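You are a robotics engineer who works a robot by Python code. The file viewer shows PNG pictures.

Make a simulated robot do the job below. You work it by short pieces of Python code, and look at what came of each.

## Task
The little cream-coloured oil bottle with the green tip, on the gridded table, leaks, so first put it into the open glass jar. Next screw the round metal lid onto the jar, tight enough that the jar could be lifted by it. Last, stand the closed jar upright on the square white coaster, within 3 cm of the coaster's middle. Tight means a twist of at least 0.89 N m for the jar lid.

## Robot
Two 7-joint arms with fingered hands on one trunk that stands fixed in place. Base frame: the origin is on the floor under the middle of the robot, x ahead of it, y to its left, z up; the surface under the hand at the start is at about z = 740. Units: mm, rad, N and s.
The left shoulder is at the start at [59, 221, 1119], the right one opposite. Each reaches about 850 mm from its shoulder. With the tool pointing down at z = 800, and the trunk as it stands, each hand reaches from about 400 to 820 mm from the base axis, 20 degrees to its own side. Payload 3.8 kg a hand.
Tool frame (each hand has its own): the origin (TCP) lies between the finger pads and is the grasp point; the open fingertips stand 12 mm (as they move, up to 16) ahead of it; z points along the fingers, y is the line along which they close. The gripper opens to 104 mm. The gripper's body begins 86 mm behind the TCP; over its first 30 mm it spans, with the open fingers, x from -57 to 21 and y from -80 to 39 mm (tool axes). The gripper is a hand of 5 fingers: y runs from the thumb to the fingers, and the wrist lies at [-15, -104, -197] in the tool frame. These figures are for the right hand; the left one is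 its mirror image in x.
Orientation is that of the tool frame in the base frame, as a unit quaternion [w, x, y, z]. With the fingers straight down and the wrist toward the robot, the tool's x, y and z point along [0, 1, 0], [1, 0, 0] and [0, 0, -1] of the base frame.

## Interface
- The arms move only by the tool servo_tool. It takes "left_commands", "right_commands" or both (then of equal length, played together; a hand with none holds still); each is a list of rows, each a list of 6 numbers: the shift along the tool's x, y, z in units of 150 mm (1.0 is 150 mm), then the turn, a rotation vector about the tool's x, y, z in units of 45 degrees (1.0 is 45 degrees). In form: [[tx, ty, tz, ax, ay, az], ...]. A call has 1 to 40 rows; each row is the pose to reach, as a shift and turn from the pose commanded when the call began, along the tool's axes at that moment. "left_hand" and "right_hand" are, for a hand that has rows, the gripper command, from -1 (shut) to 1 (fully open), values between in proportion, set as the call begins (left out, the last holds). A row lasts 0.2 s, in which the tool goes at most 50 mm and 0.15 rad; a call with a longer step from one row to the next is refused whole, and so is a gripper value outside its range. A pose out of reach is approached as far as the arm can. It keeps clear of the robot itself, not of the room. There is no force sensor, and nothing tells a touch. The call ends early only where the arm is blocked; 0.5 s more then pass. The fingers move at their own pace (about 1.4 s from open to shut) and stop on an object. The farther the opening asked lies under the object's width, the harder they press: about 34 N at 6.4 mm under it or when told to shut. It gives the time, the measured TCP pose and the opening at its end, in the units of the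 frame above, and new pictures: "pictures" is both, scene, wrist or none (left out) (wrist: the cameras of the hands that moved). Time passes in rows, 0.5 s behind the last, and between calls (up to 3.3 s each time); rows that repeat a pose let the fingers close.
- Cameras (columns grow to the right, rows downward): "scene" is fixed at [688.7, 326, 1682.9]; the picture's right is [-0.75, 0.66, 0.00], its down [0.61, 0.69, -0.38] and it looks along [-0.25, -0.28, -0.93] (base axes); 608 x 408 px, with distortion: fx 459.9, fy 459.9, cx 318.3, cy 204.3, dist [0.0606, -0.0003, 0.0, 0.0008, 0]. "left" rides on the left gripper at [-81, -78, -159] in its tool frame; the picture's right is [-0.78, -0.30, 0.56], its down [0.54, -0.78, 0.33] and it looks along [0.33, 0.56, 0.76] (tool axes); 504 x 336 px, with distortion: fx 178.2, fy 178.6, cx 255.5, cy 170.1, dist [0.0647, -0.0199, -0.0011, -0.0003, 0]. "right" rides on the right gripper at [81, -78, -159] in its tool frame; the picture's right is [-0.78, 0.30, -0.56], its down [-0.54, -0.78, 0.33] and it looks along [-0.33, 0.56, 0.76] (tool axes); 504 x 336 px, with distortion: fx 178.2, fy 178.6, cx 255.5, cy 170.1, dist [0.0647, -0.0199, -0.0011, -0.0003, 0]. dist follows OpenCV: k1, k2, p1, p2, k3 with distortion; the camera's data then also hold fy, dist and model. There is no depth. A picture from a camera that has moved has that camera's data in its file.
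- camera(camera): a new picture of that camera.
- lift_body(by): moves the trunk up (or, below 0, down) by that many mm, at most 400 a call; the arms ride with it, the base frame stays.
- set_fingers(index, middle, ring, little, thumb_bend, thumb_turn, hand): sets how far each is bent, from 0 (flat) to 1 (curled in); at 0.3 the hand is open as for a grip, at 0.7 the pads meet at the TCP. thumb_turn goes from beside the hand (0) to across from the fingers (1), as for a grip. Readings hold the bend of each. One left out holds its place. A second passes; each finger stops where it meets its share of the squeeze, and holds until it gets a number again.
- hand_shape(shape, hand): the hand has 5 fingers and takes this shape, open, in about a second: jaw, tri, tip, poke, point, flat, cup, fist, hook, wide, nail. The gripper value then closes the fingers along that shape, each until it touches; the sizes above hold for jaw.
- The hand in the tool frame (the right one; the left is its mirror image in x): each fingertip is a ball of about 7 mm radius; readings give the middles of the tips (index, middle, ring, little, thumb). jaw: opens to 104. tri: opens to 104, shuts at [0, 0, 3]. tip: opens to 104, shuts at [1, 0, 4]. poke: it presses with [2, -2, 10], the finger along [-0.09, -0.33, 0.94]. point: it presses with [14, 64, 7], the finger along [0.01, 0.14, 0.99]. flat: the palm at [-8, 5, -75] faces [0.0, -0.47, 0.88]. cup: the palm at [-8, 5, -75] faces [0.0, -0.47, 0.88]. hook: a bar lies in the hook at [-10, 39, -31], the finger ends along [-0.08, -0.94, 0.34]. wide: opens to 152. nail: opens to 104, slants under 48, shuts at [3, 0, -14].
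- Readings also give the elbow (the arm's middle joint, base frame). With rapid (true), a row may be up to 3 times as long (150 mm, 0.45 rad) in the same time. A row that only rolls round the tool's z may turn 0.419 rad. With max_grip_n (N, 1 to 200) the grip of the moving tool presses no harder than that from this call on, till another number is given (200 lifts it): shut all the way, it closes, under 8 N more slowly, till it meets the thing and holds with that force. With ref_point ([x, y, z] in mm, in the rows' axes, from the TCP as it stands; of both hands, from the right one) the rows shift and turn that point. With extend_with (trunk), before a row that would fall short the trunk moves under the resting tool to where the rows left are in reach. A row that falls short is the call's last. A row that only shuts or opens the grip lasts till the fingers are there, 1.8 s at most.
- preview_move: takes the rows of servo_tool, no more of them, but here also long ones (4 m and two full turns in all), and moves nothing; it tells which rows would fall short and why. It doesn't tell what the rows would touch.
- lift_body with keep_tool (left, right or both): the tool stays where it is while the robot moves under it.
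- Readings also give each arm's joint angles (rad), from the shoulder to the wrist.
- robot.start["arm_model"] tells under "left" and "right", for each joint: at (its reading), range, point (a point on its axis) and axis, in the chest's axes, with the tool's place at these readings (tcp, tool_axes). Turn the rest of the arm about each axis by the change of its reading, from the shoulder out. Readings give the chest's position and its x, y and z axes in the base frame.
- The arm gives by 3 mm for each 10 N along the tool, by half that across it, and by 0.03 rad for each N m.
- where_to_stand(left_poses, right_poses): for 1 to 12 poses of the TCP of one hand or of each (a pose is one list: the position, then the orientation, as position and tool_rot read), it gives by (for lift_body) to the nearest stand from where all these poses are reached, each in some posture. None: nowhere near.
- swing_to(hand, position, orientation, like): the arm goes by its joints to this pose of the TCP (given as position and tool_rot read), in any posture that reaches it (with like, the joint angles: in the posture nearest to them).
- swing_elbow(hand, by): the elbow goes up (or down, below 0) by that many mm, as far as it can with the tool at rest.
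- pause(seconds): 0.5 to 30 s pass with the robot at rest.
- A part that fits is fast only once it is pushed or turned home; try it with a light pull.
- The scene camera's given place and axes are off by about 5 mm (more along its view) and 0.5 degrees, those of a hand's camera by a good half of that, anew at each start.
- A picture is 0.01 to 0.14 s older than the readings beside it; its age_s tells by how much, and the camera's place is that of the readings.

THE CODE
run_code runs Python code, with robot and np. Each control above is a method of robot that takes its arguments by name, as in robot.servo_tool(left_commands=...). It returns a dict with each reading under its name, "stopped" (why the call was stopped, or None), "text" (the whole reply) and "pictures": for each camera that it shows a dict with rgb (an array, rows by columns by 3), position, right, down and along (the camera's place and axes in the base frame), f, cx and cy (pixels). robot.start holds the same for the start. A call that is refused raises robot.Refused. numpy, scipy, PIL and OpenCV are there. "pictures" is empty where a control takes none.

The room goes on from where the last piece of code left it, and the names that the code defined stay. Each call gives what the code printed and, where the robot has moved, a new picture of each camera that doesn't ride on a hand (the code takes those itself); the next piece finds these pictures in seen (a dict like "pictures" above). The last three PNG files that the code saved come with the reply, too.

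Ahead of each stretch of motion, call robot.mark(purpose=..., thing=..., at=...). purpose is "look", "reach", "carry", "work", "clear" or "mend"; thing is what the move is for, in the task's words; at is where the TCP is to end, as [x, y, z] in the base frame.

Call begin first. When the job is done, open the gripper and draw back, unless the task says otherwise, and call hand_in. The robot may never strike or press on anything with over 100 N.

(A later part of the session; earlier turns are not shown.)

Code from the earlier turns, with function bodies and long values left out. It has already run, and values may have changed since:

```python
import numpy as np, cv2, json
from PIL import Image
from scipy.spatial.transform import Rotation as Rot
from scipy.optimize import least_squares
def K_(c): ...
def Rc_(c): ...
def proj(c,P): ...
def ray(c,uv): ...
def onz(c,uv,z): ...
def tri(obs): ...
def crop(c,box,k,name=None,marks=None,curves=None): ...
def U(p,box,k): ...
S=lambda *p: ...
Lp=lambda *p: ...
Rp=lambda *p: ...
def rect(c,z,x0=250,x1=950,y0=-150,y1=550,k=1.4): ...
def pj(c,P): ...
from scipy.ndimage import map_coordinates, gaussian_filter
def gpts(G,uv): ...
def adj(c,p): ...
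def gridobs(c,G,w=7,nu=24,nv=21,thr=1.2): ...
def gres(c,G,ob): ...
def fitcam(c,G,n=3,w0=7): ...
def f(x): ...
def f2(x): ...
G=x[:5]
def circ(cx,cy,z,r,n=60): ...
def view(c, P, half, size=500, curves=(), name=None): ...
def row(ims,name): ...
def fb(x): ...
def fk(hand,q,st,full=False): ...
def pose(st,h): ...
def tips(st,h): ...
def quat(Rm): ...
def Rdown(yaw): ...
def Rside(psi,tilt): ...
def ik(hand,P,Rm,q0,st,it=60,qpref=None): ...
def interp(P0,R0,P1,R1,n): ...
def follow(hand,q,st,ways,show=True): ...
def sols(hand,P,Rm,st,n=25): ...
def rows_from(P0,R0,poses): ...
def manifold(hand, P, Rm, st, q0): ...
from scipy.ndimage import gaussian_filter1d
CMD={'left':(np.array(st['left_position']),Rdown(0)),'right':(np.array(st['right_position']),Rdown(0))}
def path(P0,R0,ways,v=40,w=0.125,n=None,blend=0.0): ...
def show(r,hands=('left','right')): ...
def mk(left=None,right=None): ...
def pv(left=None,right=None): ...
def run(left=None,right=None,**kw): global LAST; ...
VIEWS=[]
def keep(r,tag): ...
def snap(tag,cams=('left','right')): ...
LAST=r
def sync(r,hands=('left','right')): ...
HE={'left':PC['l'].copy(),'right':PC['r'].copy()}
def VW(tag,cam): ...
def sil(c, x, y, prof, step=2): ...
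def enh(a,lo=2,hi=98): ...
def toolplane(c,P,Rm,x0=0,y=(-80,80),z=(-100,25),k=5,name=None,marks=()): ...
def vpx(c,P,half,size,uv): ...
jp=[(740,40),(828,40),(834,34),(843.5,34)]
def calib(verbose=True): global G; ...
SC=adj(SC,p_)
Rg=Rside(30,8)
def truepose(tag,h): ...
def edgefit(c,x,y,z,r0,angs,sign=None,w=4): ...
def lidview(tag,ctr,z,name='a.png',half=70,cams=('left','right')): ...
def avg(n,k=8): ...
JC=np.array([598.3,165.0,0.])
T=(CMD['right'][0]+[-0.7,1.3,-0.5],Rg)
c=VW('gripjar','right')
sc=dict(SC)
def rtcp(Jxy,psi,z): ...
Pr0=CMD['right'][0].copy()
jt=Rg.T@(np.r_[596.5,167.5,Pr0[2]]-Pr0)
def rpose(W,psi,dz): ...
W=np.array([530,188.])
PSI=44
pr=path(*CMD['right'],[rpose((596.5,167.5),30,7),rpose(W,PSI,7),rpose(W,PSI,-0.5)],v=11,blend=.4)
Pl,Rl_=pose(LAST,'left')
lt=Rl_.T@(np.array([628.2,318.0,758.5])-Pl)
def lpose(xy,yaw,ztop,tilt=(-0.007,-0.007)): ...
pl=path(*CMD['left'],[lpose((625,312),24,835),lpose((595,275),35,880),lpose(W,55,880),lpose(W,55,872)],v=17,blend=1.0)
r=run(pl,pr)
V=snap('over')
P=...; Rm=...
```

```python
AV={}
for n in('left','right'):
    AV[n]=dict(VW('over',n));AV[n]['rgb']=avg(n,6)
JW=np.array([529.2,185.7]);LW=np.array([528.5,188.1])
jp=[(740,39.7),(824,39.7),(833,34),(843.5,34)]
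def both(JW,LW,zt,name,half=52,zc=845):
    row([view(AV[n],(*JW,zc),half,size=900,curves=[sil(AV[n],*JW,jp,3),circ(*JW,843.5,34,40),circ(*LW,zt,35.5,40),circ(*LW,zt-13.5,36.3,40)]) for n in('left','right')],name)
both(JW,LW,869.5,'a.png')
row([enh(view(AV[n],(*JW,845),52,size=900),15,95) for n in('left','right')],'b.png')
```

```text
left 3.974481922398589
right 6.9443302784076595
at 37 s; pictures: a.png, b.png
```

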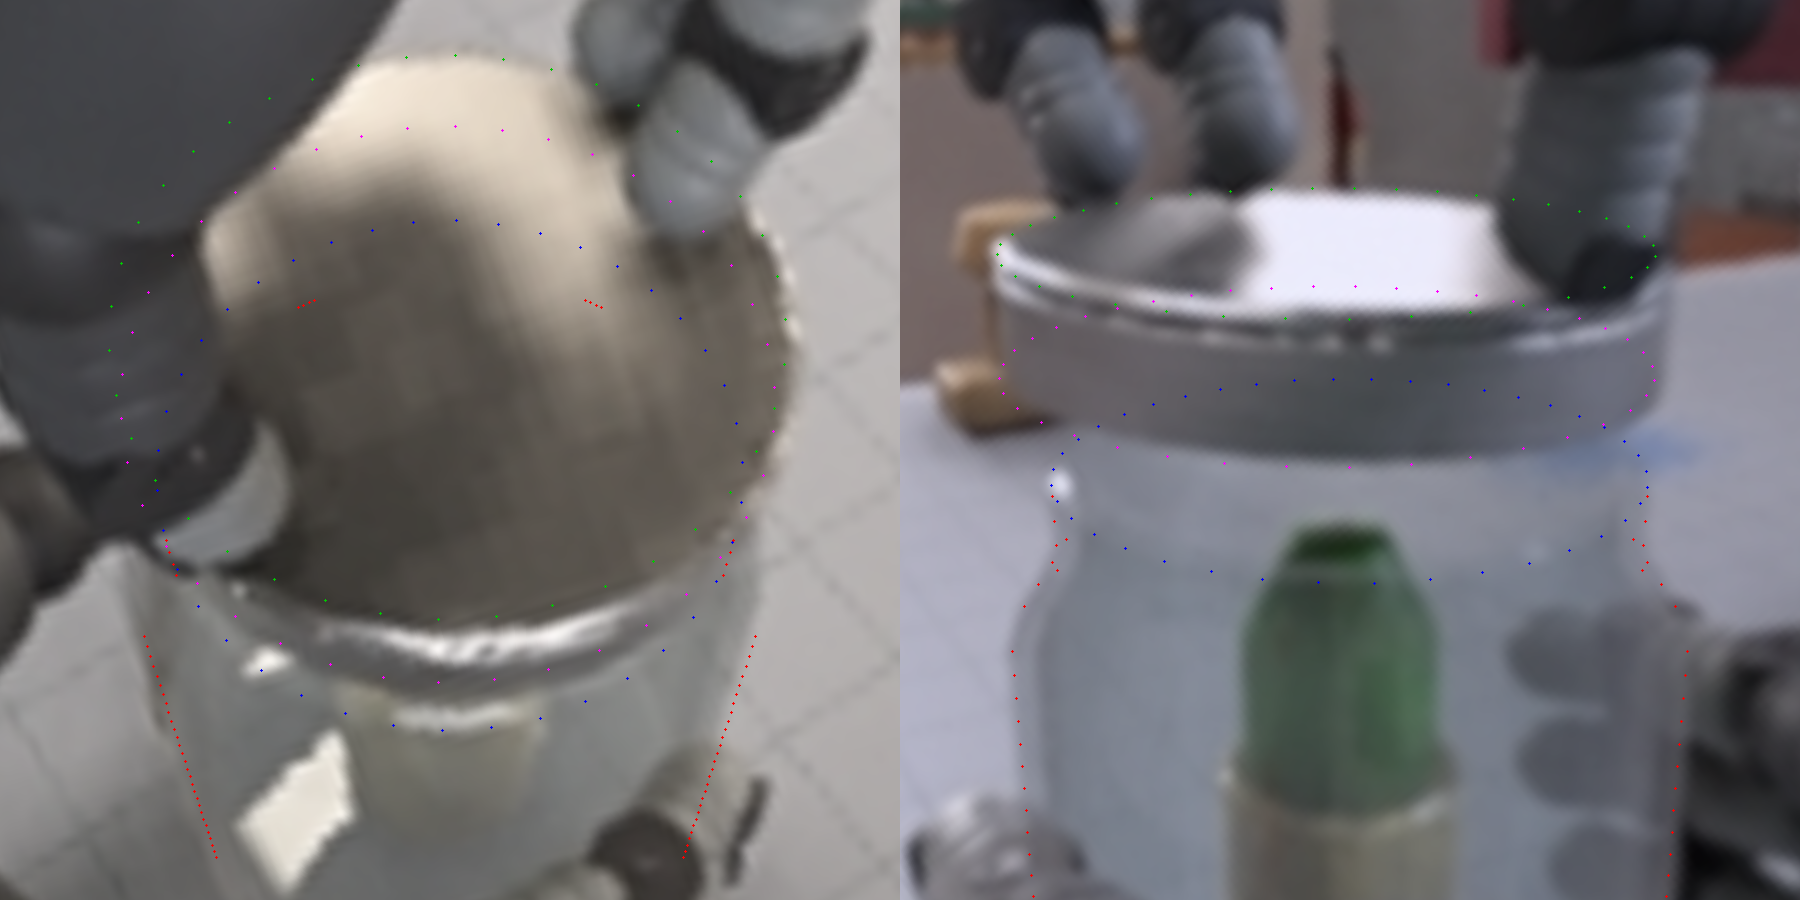

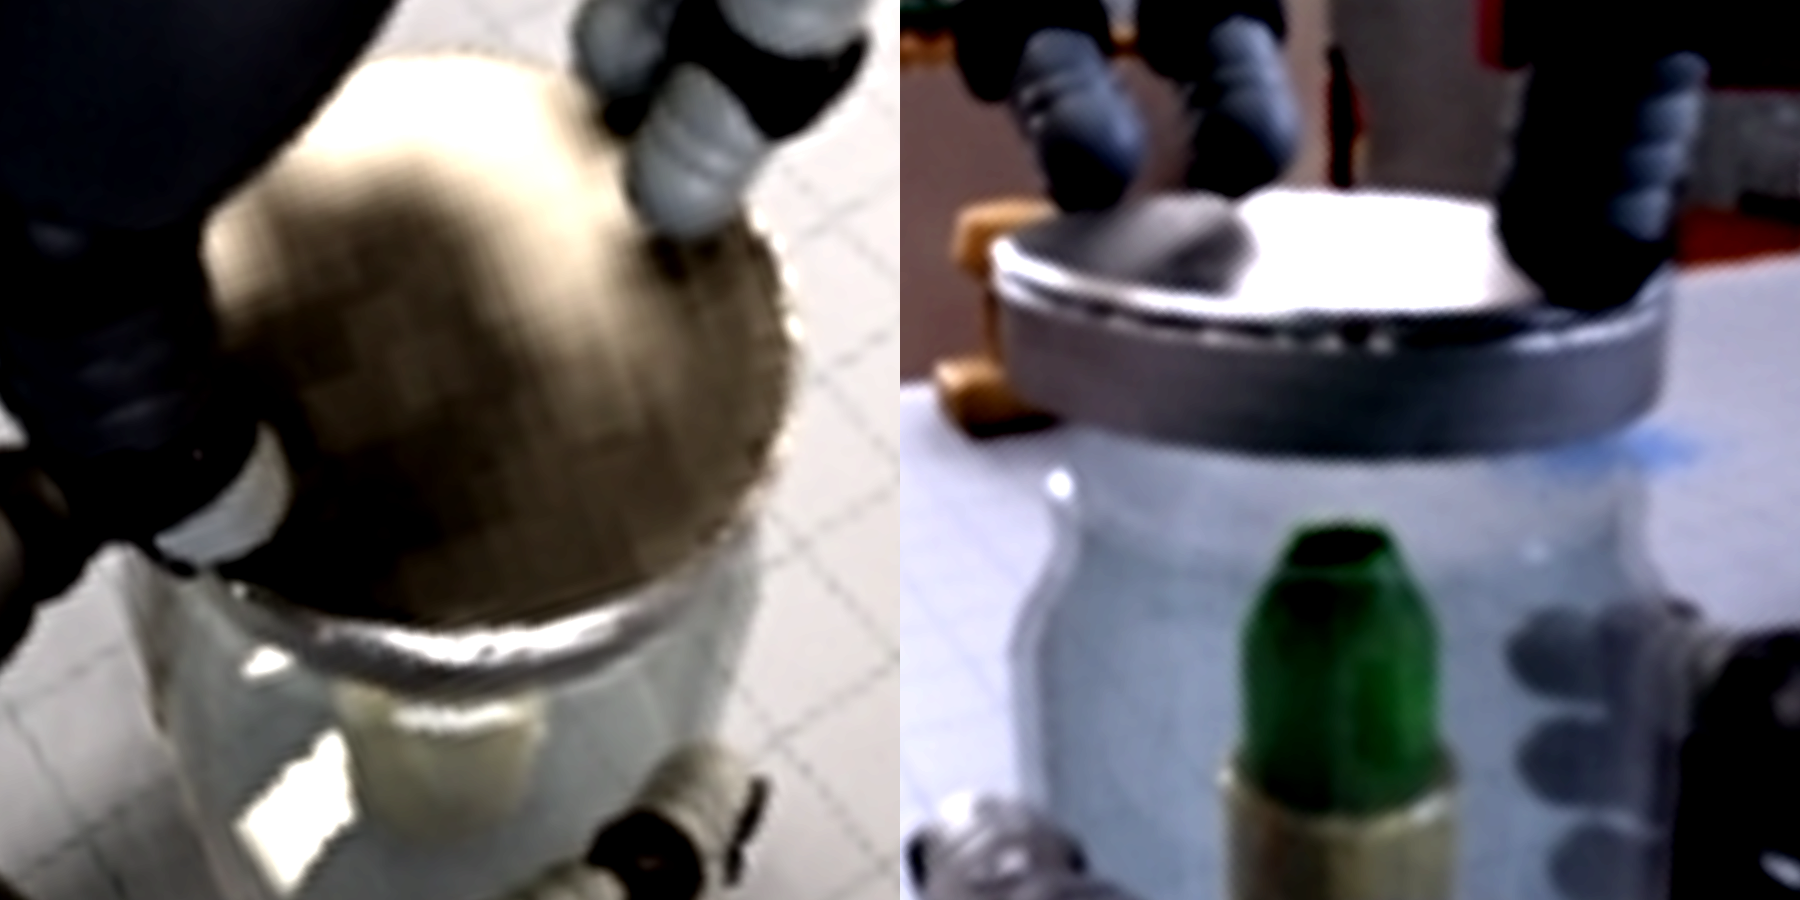

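```python
P0,R0=CMD['left']
robot.mark(purpose='carry',thing='jar lid',at=[530.3,188.7,861])
p=[(P0+np.array([0.5*f_,-2.0*f_,-d]),R0) for f_,d in((.6,3),(1,8),(1,13),(1,17),(1,19))]
r=run(p);print(r['left_fingertips'],r['right_position'],r['right_grip_width'])
def look(tag,JW,LW,zt,k=3):
    V=snap(tag);VIEWS[-1]['skip']=True;VIEWS[-2]['skip']=True
    for v in VIEWS[-2:]:
        try:
            c0=adj(v['c'],HE[v['cam']]);ob=gridobs(c0,G,w=4)
            x=least_squares(lambda p:np.r_[gres(adj(c0,p),G,ob)/0.3,p[:3]/0.8,p[3:]/0.003],np.zeros(6),loss='soft_l1',x_scale=[1,1,1,.003,.003,.003]).x if len(ob)>10 else np.zeros(6)
        except Exception: x=np.zeros(6)
        v['ca']=adj(v['c'],HE[v['cam']]+x)
        AV[v['cam']]=dict(v['ca']);AV[v['cam']]['rgb']=np.mean([robot.camera(camera=v['cam'])['pictures'][v['cam']]['rgb'].astype(float) for i in range(k)],0).round().astype(np.uint8)
    for h in('left','right'):
        P,Rm=truepose(tag,h);print(h,'true',P,'dP',P-CMD[h][0],'dR',Rot.from_matrix(Rm@CMD[h][1].T).as_rotvec().round(4))
    both(JW,LW,zt,'a.png',half=60,zc=840)
JW=np.array([529.1,185.7])
look('low',JW,JW,850.5)
```

```text
t 38.6 stopped None
left P [530.2 188.7 863.1] dP [-1.8 -0.4 -2. ] dR [ 0.004  0.002 -0.   ] w 49.0 q [0.037, 2.471, 0.955, 2.053, 1.77, -1.695, 2.016] bend [0.57, 0.5, 1.0, 1.0, 0.49, 1.0]
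[[-7.8, 24.5, 3.0], [9.1, 32.7, 3.5], [26.5, -4.8, -64.4], [37.4, -6.1, -69.3], [-0.3, -36.9, 3.2]] [536.3, 189.0, 799.6] 71.8
left true [530.545 188.33  863.203] dP [-1.469 -0.773 -1.896] dR [ 0.004  0.002 -0.001]
right true [535.85  188.686 800.015] dP [ 0.896 -1.889  2.015] dR [-0.001  0.001 -0.009]
at 39 s; pictures: scene, a.png
```

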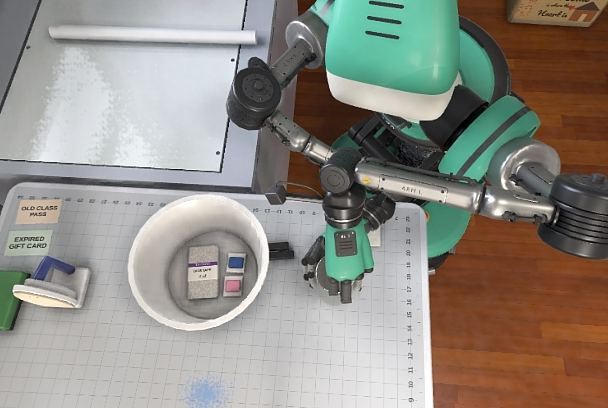

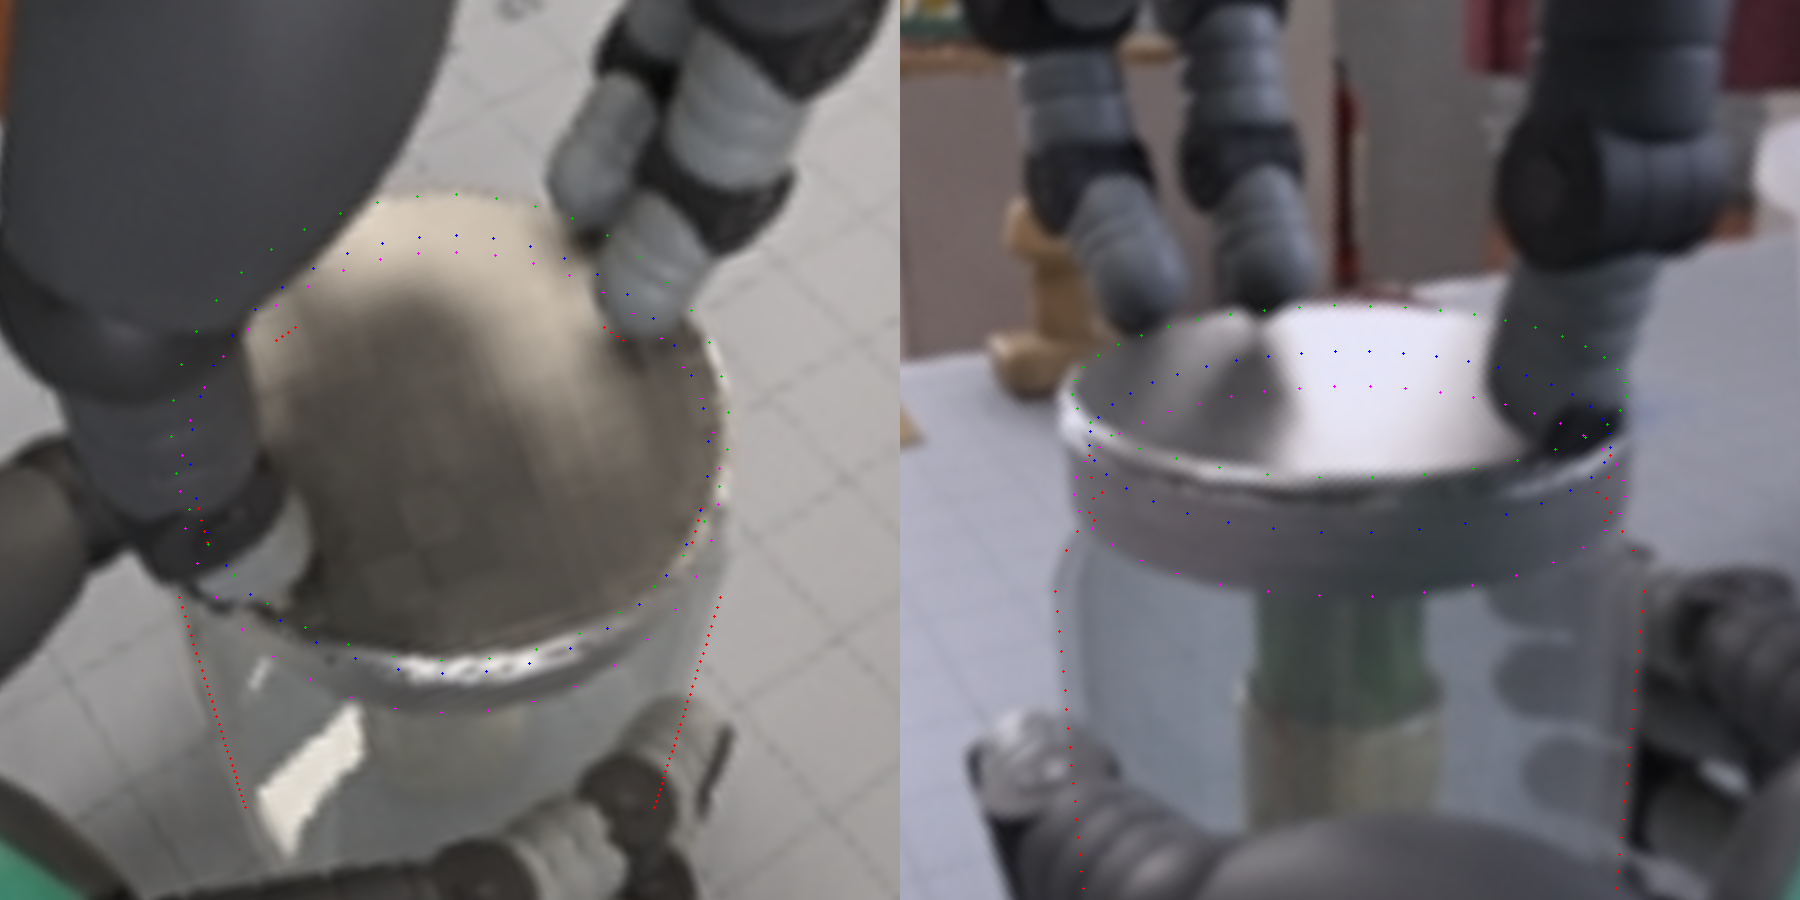

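```python
P0,R0=CMD['left']
r=run([(P0+np.array([0,-0.2,-d]),R0) for d in(2.5,4.5,6)]);print(r['left_fingertips'],r['right_position'],r['right_grip_width'])
look('seat',JW,JW,846)
```

```text
t 39.3 stopped None
left P [531.6 188.3 861. ] dP [-0.4 -0.6  1.9] dR [ 0.001 -0.002 -0.003] w 49.3 q [0.035, 2.47, 0.953, 2.056, 1.766, -1.689, 2.023] bend [0.58, 0.5, 1.0, 1.0, 0.49, 1.0]
[[-7.8, 24.5, 3.0], [9.1, 32.7, 3.5], [26.5, -4.8, -64.4], [37.4, -6.1, -69.3], [-0.3, -36.9, 3.2]] [536.2, 188.9, 799.4] 71.7
left true [531.874 187.664 860.638] dP [-0.14  -1.238  1.539] dR [ 0.001 -0.001 -0.004]
right true [535.782 188.527 799.782] dP [ 0.828 -2.048  1.782] dR [-0.001  0.002 -0.008]
at 39 s; pictures: scene, a.png
```

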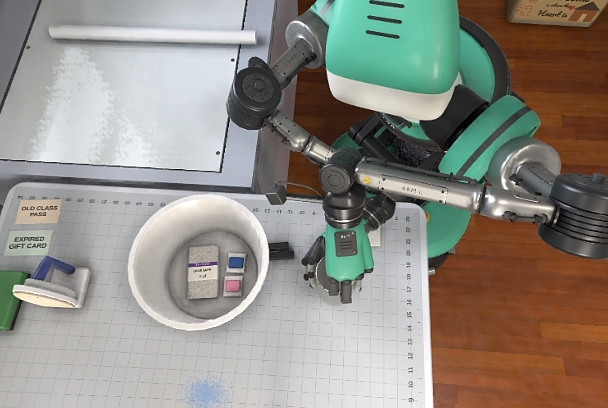

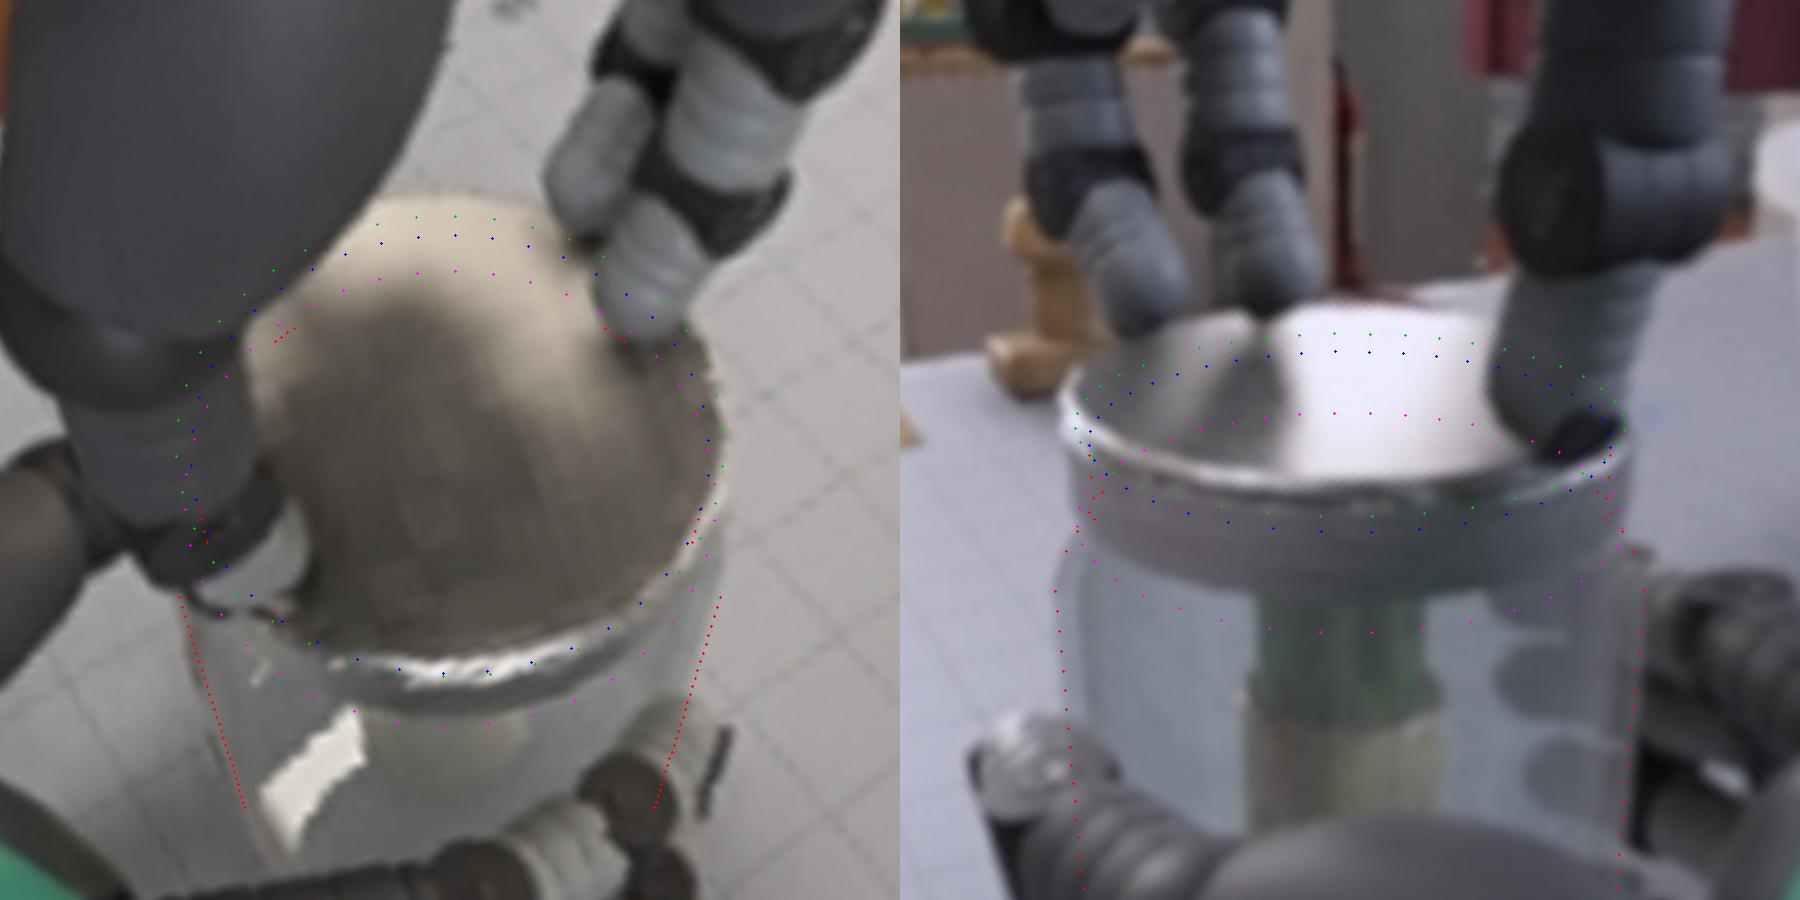

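```python
Rtrue=truepose('low','left')[1]
CMD['left']=(CMD['left'][0],Rtrue)
def turn(deg,lt,dz=0,w=0.125,n=None,start=None):
    P0,R0=start or CMD['left'];c=P0+R0@lt
    T=abs(np.radians(deg))/w
    if n is None:n=int(np.ceil(T+min(2,T)))
    a=min(.35,max(.1,1-T/n));t=np.arange(1,n+1)/n
    u=np.where(t<a,t*t/(2*a),np.where(t>1-a,(1-a)-(1-t)**2/(2*a),t-a/2))/(1-a)
    out=[]
    for x in u:
        D=Rot.from_rotvec([0,0,np.radians(deg)*x]).as_matrix();out.append((c+D@(P0-c)+[0,0,dz*x],D@R0))
    return out
def yaw_of(Rm): return np.degrees(np.arctan2(Rm[1,1],Rm[0,1]))
lt=np.array([-0.3,-3.1,11.5])
pv(turn(-200,lt))
robot.mark(purpose='work',thing='jar lid',at=[530,188,860])
r=run(turn(-75,lt));print(r['left_fingertips'],r['right_position'],r['right_tool_rot'],r['right_grip_width'])
look('t1',JW,JW,849.5)
row([enh(crop(VW(t,'left'),(230,160,320,250),9),5,99) for t in('seat','t1')],'b.png')
```

```text
left hand would fall short: row 26, 27, 28, 29, 30 (row 26: joint 2, 6 at its end (1 is at the shoulder); short by 2.0 mm and 2.583 rad; another posture of the arm reaches the last pose; with extend_with the robot looks for a place from which the rows are in reach)
left fingertips at the last pose, as now bent (base frame): [[504.0, 177.0, 854.0], [506.0, 157.0, 853.0], [547.0, 165.0, 922.0], [555.0, 157.0, 927.0], [558.0, 205.0, 854.0]]
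t 42.3 stopped None
left P [532.8 183.5 861.3] dP [-0.7 -2.   2.2] dR [-0.005 -0.005  0.001] w 49.3 q [-0.002, 1.96, 1.018, 2.189, 1.74, -1.176, 0.642] bend [0.58, 0.51, 1.0, 1.0, 0.48, 0.99]
[[-7.7, 22.8, 3.0], [9.0, 31.7, 3.6], [26.5, -4.8, -64.4], [37.4, -6.1, -69.3], [-1.9, -38.4, 3.1]] [536.4, 188.8, 799.4] [-0.242, 0.701, 0.281, 0.609] 71.9
left true [532.888 184.529 861.543] dP [-0.606 -1.015  2.444] dR [-0.004 -0.006  0.001]
right true [536.466 189.111 800.049] dP [ 1.511 -1.464  2.049] dR [-0.003 -0.001 -0.01 ]
at 42 s; pictures: scene, a.png, b.png
```

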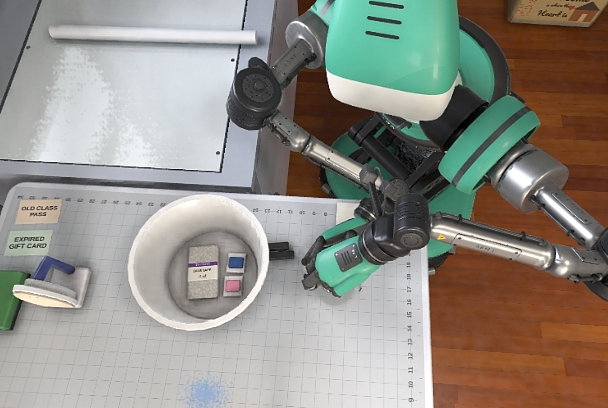

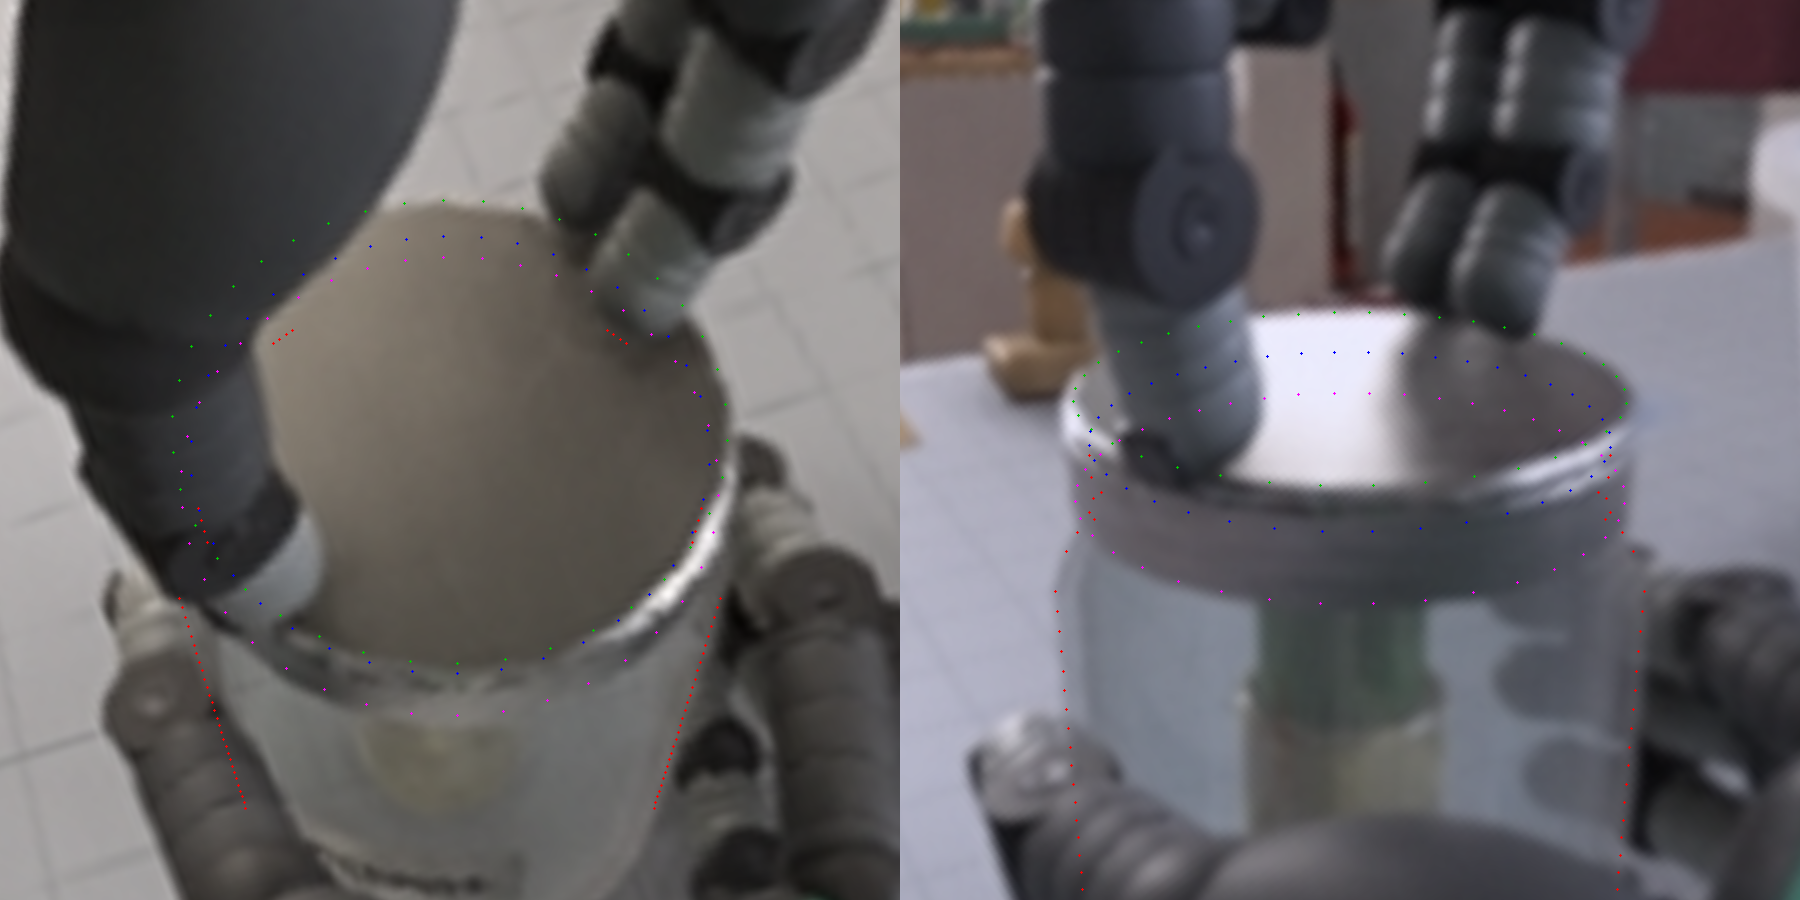

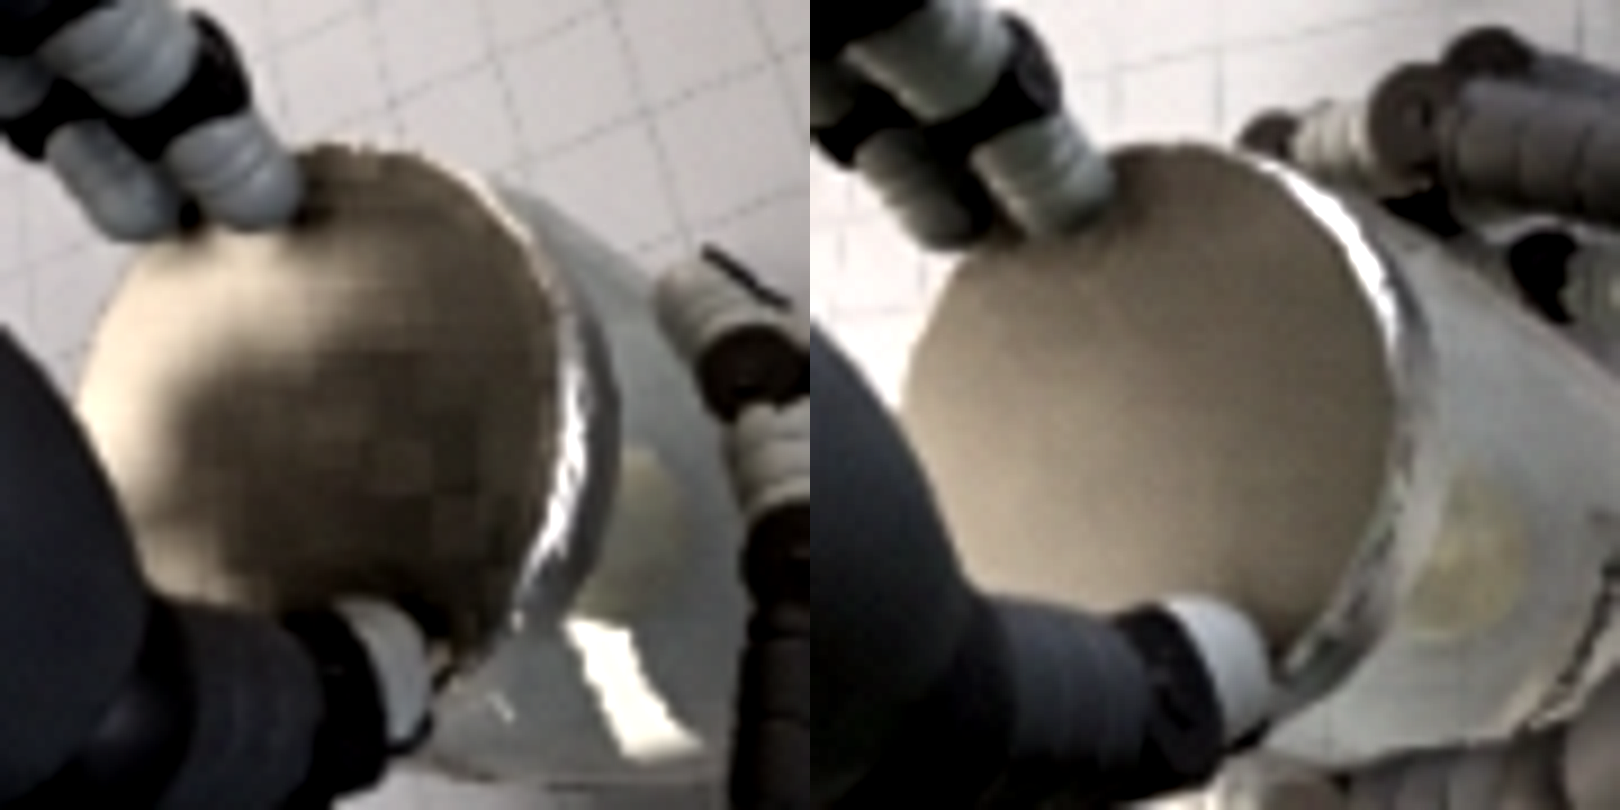

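```python
def lidz(tag,ref='seat'):
    c=dict(VW(ref,'right'));c['rgb']=VW(tag,'right')['rgb']
    g=c['rgb'].astype(float).mean(2)
    a0=np.arctan2(c['position'][1]-JW[1],c['position'][0]-JW[0]);zs=np.arange(826,843,.05);out=[]
    for angs in(np.linspace(-.9,-.45,20),np.linspace(.4,.55,10)):
        pr=0
        for a in a0+angs:
            uv=pj(c,np.c_[np.full(len(zs),JW[0]+36.3*np.cos(a)),np.full(len(zs),JW[1]+36.3*np.sin(a)),zs])
            pr=pr+map_coordinates(g,[uv[:,1],uv[:,0]],order=3)
        d=np.gradient(gaussian_filter1d(pr,8));k=np.argmin(d);w=np.clip(-d-0.5*(-d[k]),0,None)*(abs(zs-zs[k])<2);out.append((w*zs).sum()/w.sum())
    return np.round(out,2)
for t in('low','seat','t1'):print(t,lidz(t))
p=turn(-103,lt,dz=-0.5);pv(p)
r=run(p);print(r['left_fingertips'],r['right_position'],r['right_tool_rot'],r['right_grip_width'],yaw_of(CMD['left'][1]))
look('t2',JW,JW,848.5);print(lidz('t2'))
```

```text
low [836.29 836.24]
seat [836.05 835.85]
t1 [835.42 834.77]
every row is in reach
left fingertips at the last pose, as now bent (base frame): [[510.0, 168.0, 854.0], [519.0, 151.0, 853.0], [554.0, 173.0, 922.0], [563.0, 168.0, 927.0], [548.0, 216.0, 853.0]]
t 46.0 stopped None
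left P [526.9 181.  860.7] dP [-2.3 -2.6  2.1] dR [-0.008  0.001  0.003] w 48.3 q [-0.473, 2.25, 1.272, 1.545, 2.588, -1.676, -1.421] bend [0.56, 0.5, 1.0, 1.0, 0.5, 0.99]
[[-7.6, 25.7, 4.1], [10.3, 33.5, 3.5], [26.5, -4.8, -64.4], [37.4, -6.1, -69.3], [-3.1, -35.5, 2.8]] [535.6, 189.0, 799.3] [-0.241, 0.7, 0.283, 0.61] 71.8 -123.03056055965995
left true [527.068 181.989 860.313] dP [-2.143 -1.576  1.714] dR [-0.007  0.001  0.003]
right true [536.639 187.074 798.702] dP [ 1.685 -3.501  0.702] dR [-0.007 -0.006 -0.007]
[834.27 833.76]
at 46 s; pictures: scene, a.png
```

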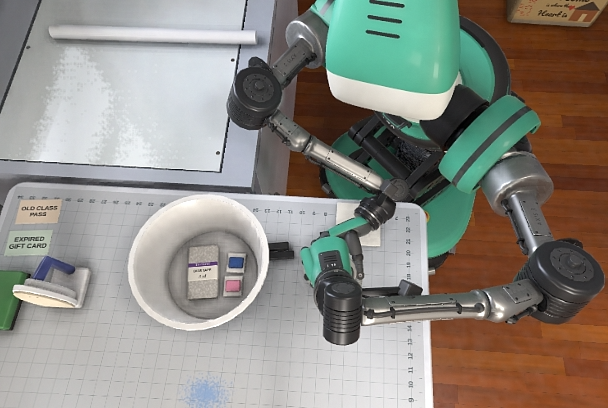

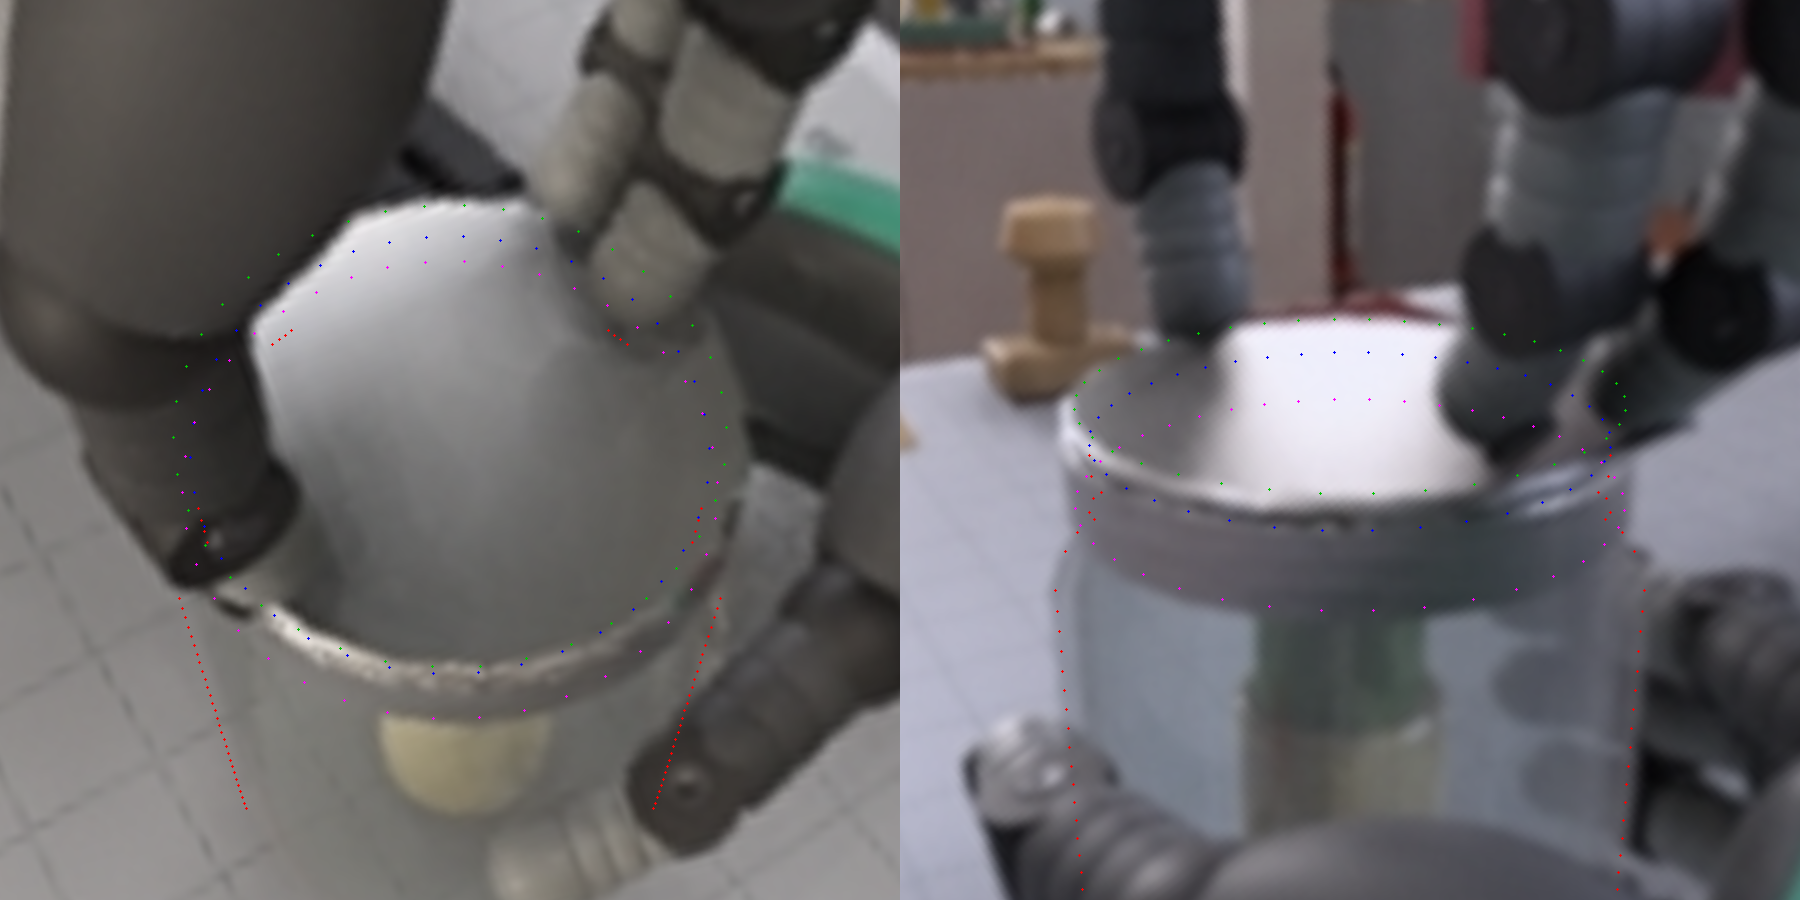

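```python
P0,R0=CMD['left'];OFF=np.array([-1.6,-0.8,-1.7]);JW=np.array([528.4,185.2])
def regrip_path(deg,ztcp,zup):
    P0,R0=CMD['left'];Pup=np.r_[JW,zup]-OFF;Pend=np.r_[JW,ztcp]-OFF
    st_=np.array([0,0,.04,.12,.22]+[.28]*7+[.22,.14,.12,.09,.05,.02]);st_=np.cumsum(st_)/st_.sum()*np.radians(deg)
    fz=[0]*13+[.2,.5,.78,.94,1]
    out=[]
    for i,(a,f_) in enumerate(zip(st_,fz)):
        P=P0+(Pup-P0)*min(1,(i+1)/2)+(Pend-Pup)*f_
        out.append((P,R0@Rot.from_rotvec([0,0,-a]).as_matrix()))
    return out
p=regrip_path(176,850,864.5);print(yaw_of(p[-1][1]),np.diff([yaw_of(q[1]) for q in p]).round(1))
pv(p)
```

```text
52.969286360850596 [ 0.   2.4  7.1 13.  16.5 16.5 16.5 16.5 16.5 16.5 16.5 13.   8.3  7.1  5.3  3.   1.2]
every row is in reach
left fingertips at the last pose, as now bent (base frame): [[552.0, 201.0, 846.0], [542.0, 218.0, 846.0], [506.0, 198.0, 915.0], [497.0, 203.0, 920.0], [510.0, 155.0, 847.0]]
at 46 s; pictures: scene
```

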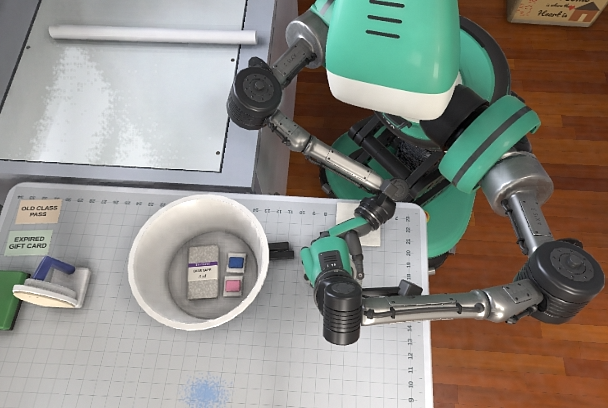

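```python
robot.mark(purpose='reach',thing='jar lid',at=[528.4,185.2,850])
r=run(p,left_hand=0.75,max_grip_n=200);print(r['left_fingertips'],tips(r,'left')[[0,1,4]],r['right_position'],r['right_tool_rot'],r['right_grip_width'])
look('regrip',JW,JW,848);print(lidz('regrip'))
```

```text
t 50.1 stopped None
left P [529.5 186.4 849.9] dP [-0.5  0.4 -1.8] dR [ 0.004 -0.002  0.001] w 91.8 q [0.054, 2.478, 0.911, 2.08, 1.775, -1.634, 2.005] bend [0.35, 0.35, 0.95, 0.96, 0.35, 0.98]
[[-8.8, 52.9, 3.7], [9.1, 52.6, 3.9], [24.3, -6.5, -55.6], [36.2, -8.1, -61.0], [0.1, -53.0, 3.1]] [[568.331 223.357 845.91 ]
 [553.85  233.884 845.757]
 [497.525 144.113 847.069]] [535.7, 188.9, 799.2] [-0.242, 0.701, 0.283, 0.609] 71.6
left true [529.056 186.761 849.268] dP [-0.944  0.761 -2.432] dR [ 0.004 -0.003  0.001]
right true [534.665 188.763 799.297] dP [-0.289 -1.812  1.297] dR [-0.005 -0.003 -0.006]
[834.78 834.41]
at 50 s; pictures: scene, a.png
```

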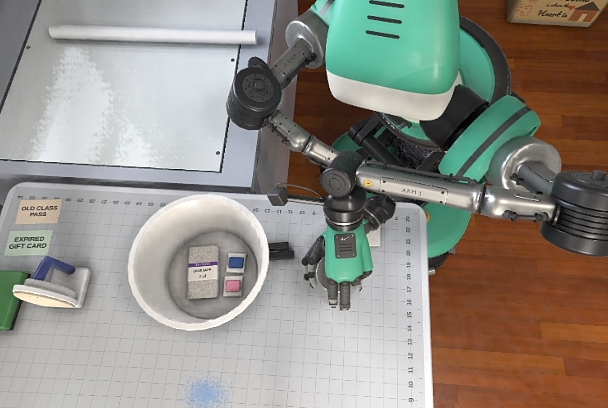

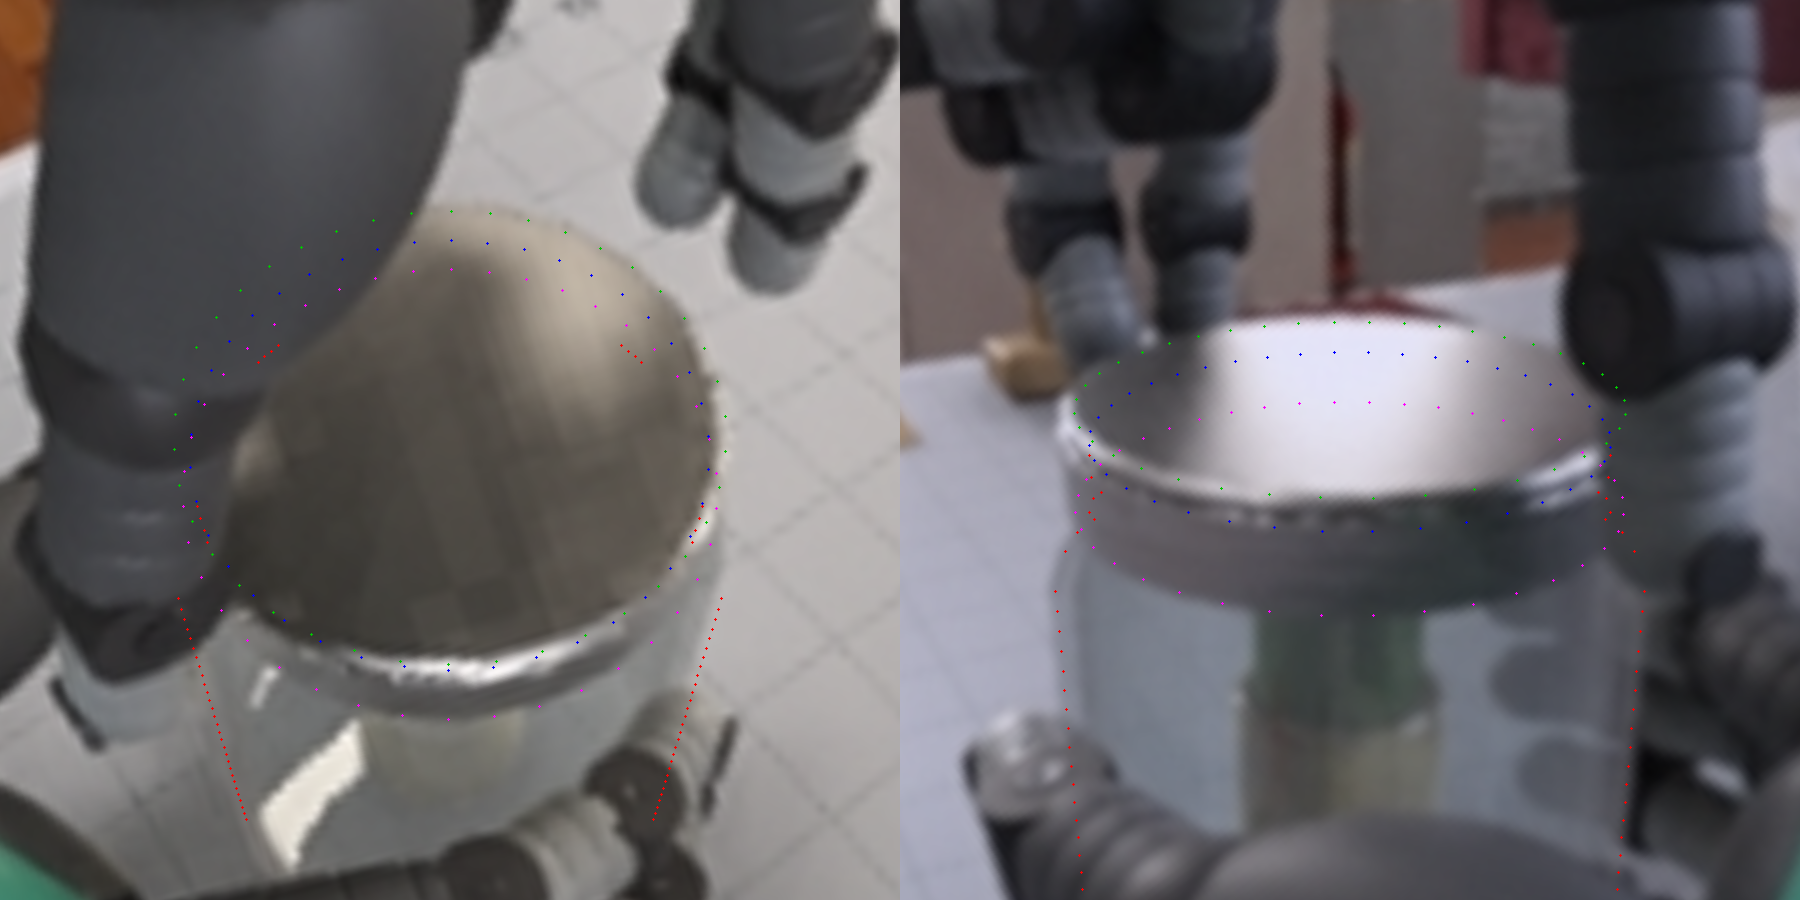

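```python
T=(CMD['left'][0]+[-0.4,-1.0,0.6],CMD['left'][1])
r=run([T]*7,left_hand=-1);print(r['left_fingertips'],tips(r,'left')[[0,1,4]],r['right_position'],r['right_tool_rot'],r['right_grip_width'])
look('grip2',JW,JW,848.3);print(lidz('grip2'))
```

```text
t 52.0 stopped None
left P [528.6 184.9 850.9] dP [-1.  -0.1 -1.4] dR [ 0.002 -0.002 -0.001] w 66.5 q [0.056, 2.478, 0.915, 2.082, 1.778, -1.635, 2.005] bend [0.46, 0.46, 0.98, 0.99, 0.45, 0.99]
[[-9.3, 38.6, 3.5], [10.1, 39.1, 3.7], [24.8, -7.0, -59.6], [36.3, -8.6, -64.8], [-0.2, -40.1, 4.0]] [[559.275 210.068 847.114]
 [544.1   222.164 846.947]
 [504.556 152.774 847.179]] [536.0, 188.8, 799.4] [-0.242, 0.7, 0.282, 0.609] 71.3
left true [528.043 184.765 850.333] dP [-1.557 -0.235 -1.967] dR [ 0.002 -0.001 -0.003]
right true [534.976 188.66  799.53 ] dP [ 0.022 -1.915  1.53 ] dR [-0.004 -0.003 -0.007]
[834.83 834.59]
at 52 s; pictures: scene, a.png
```

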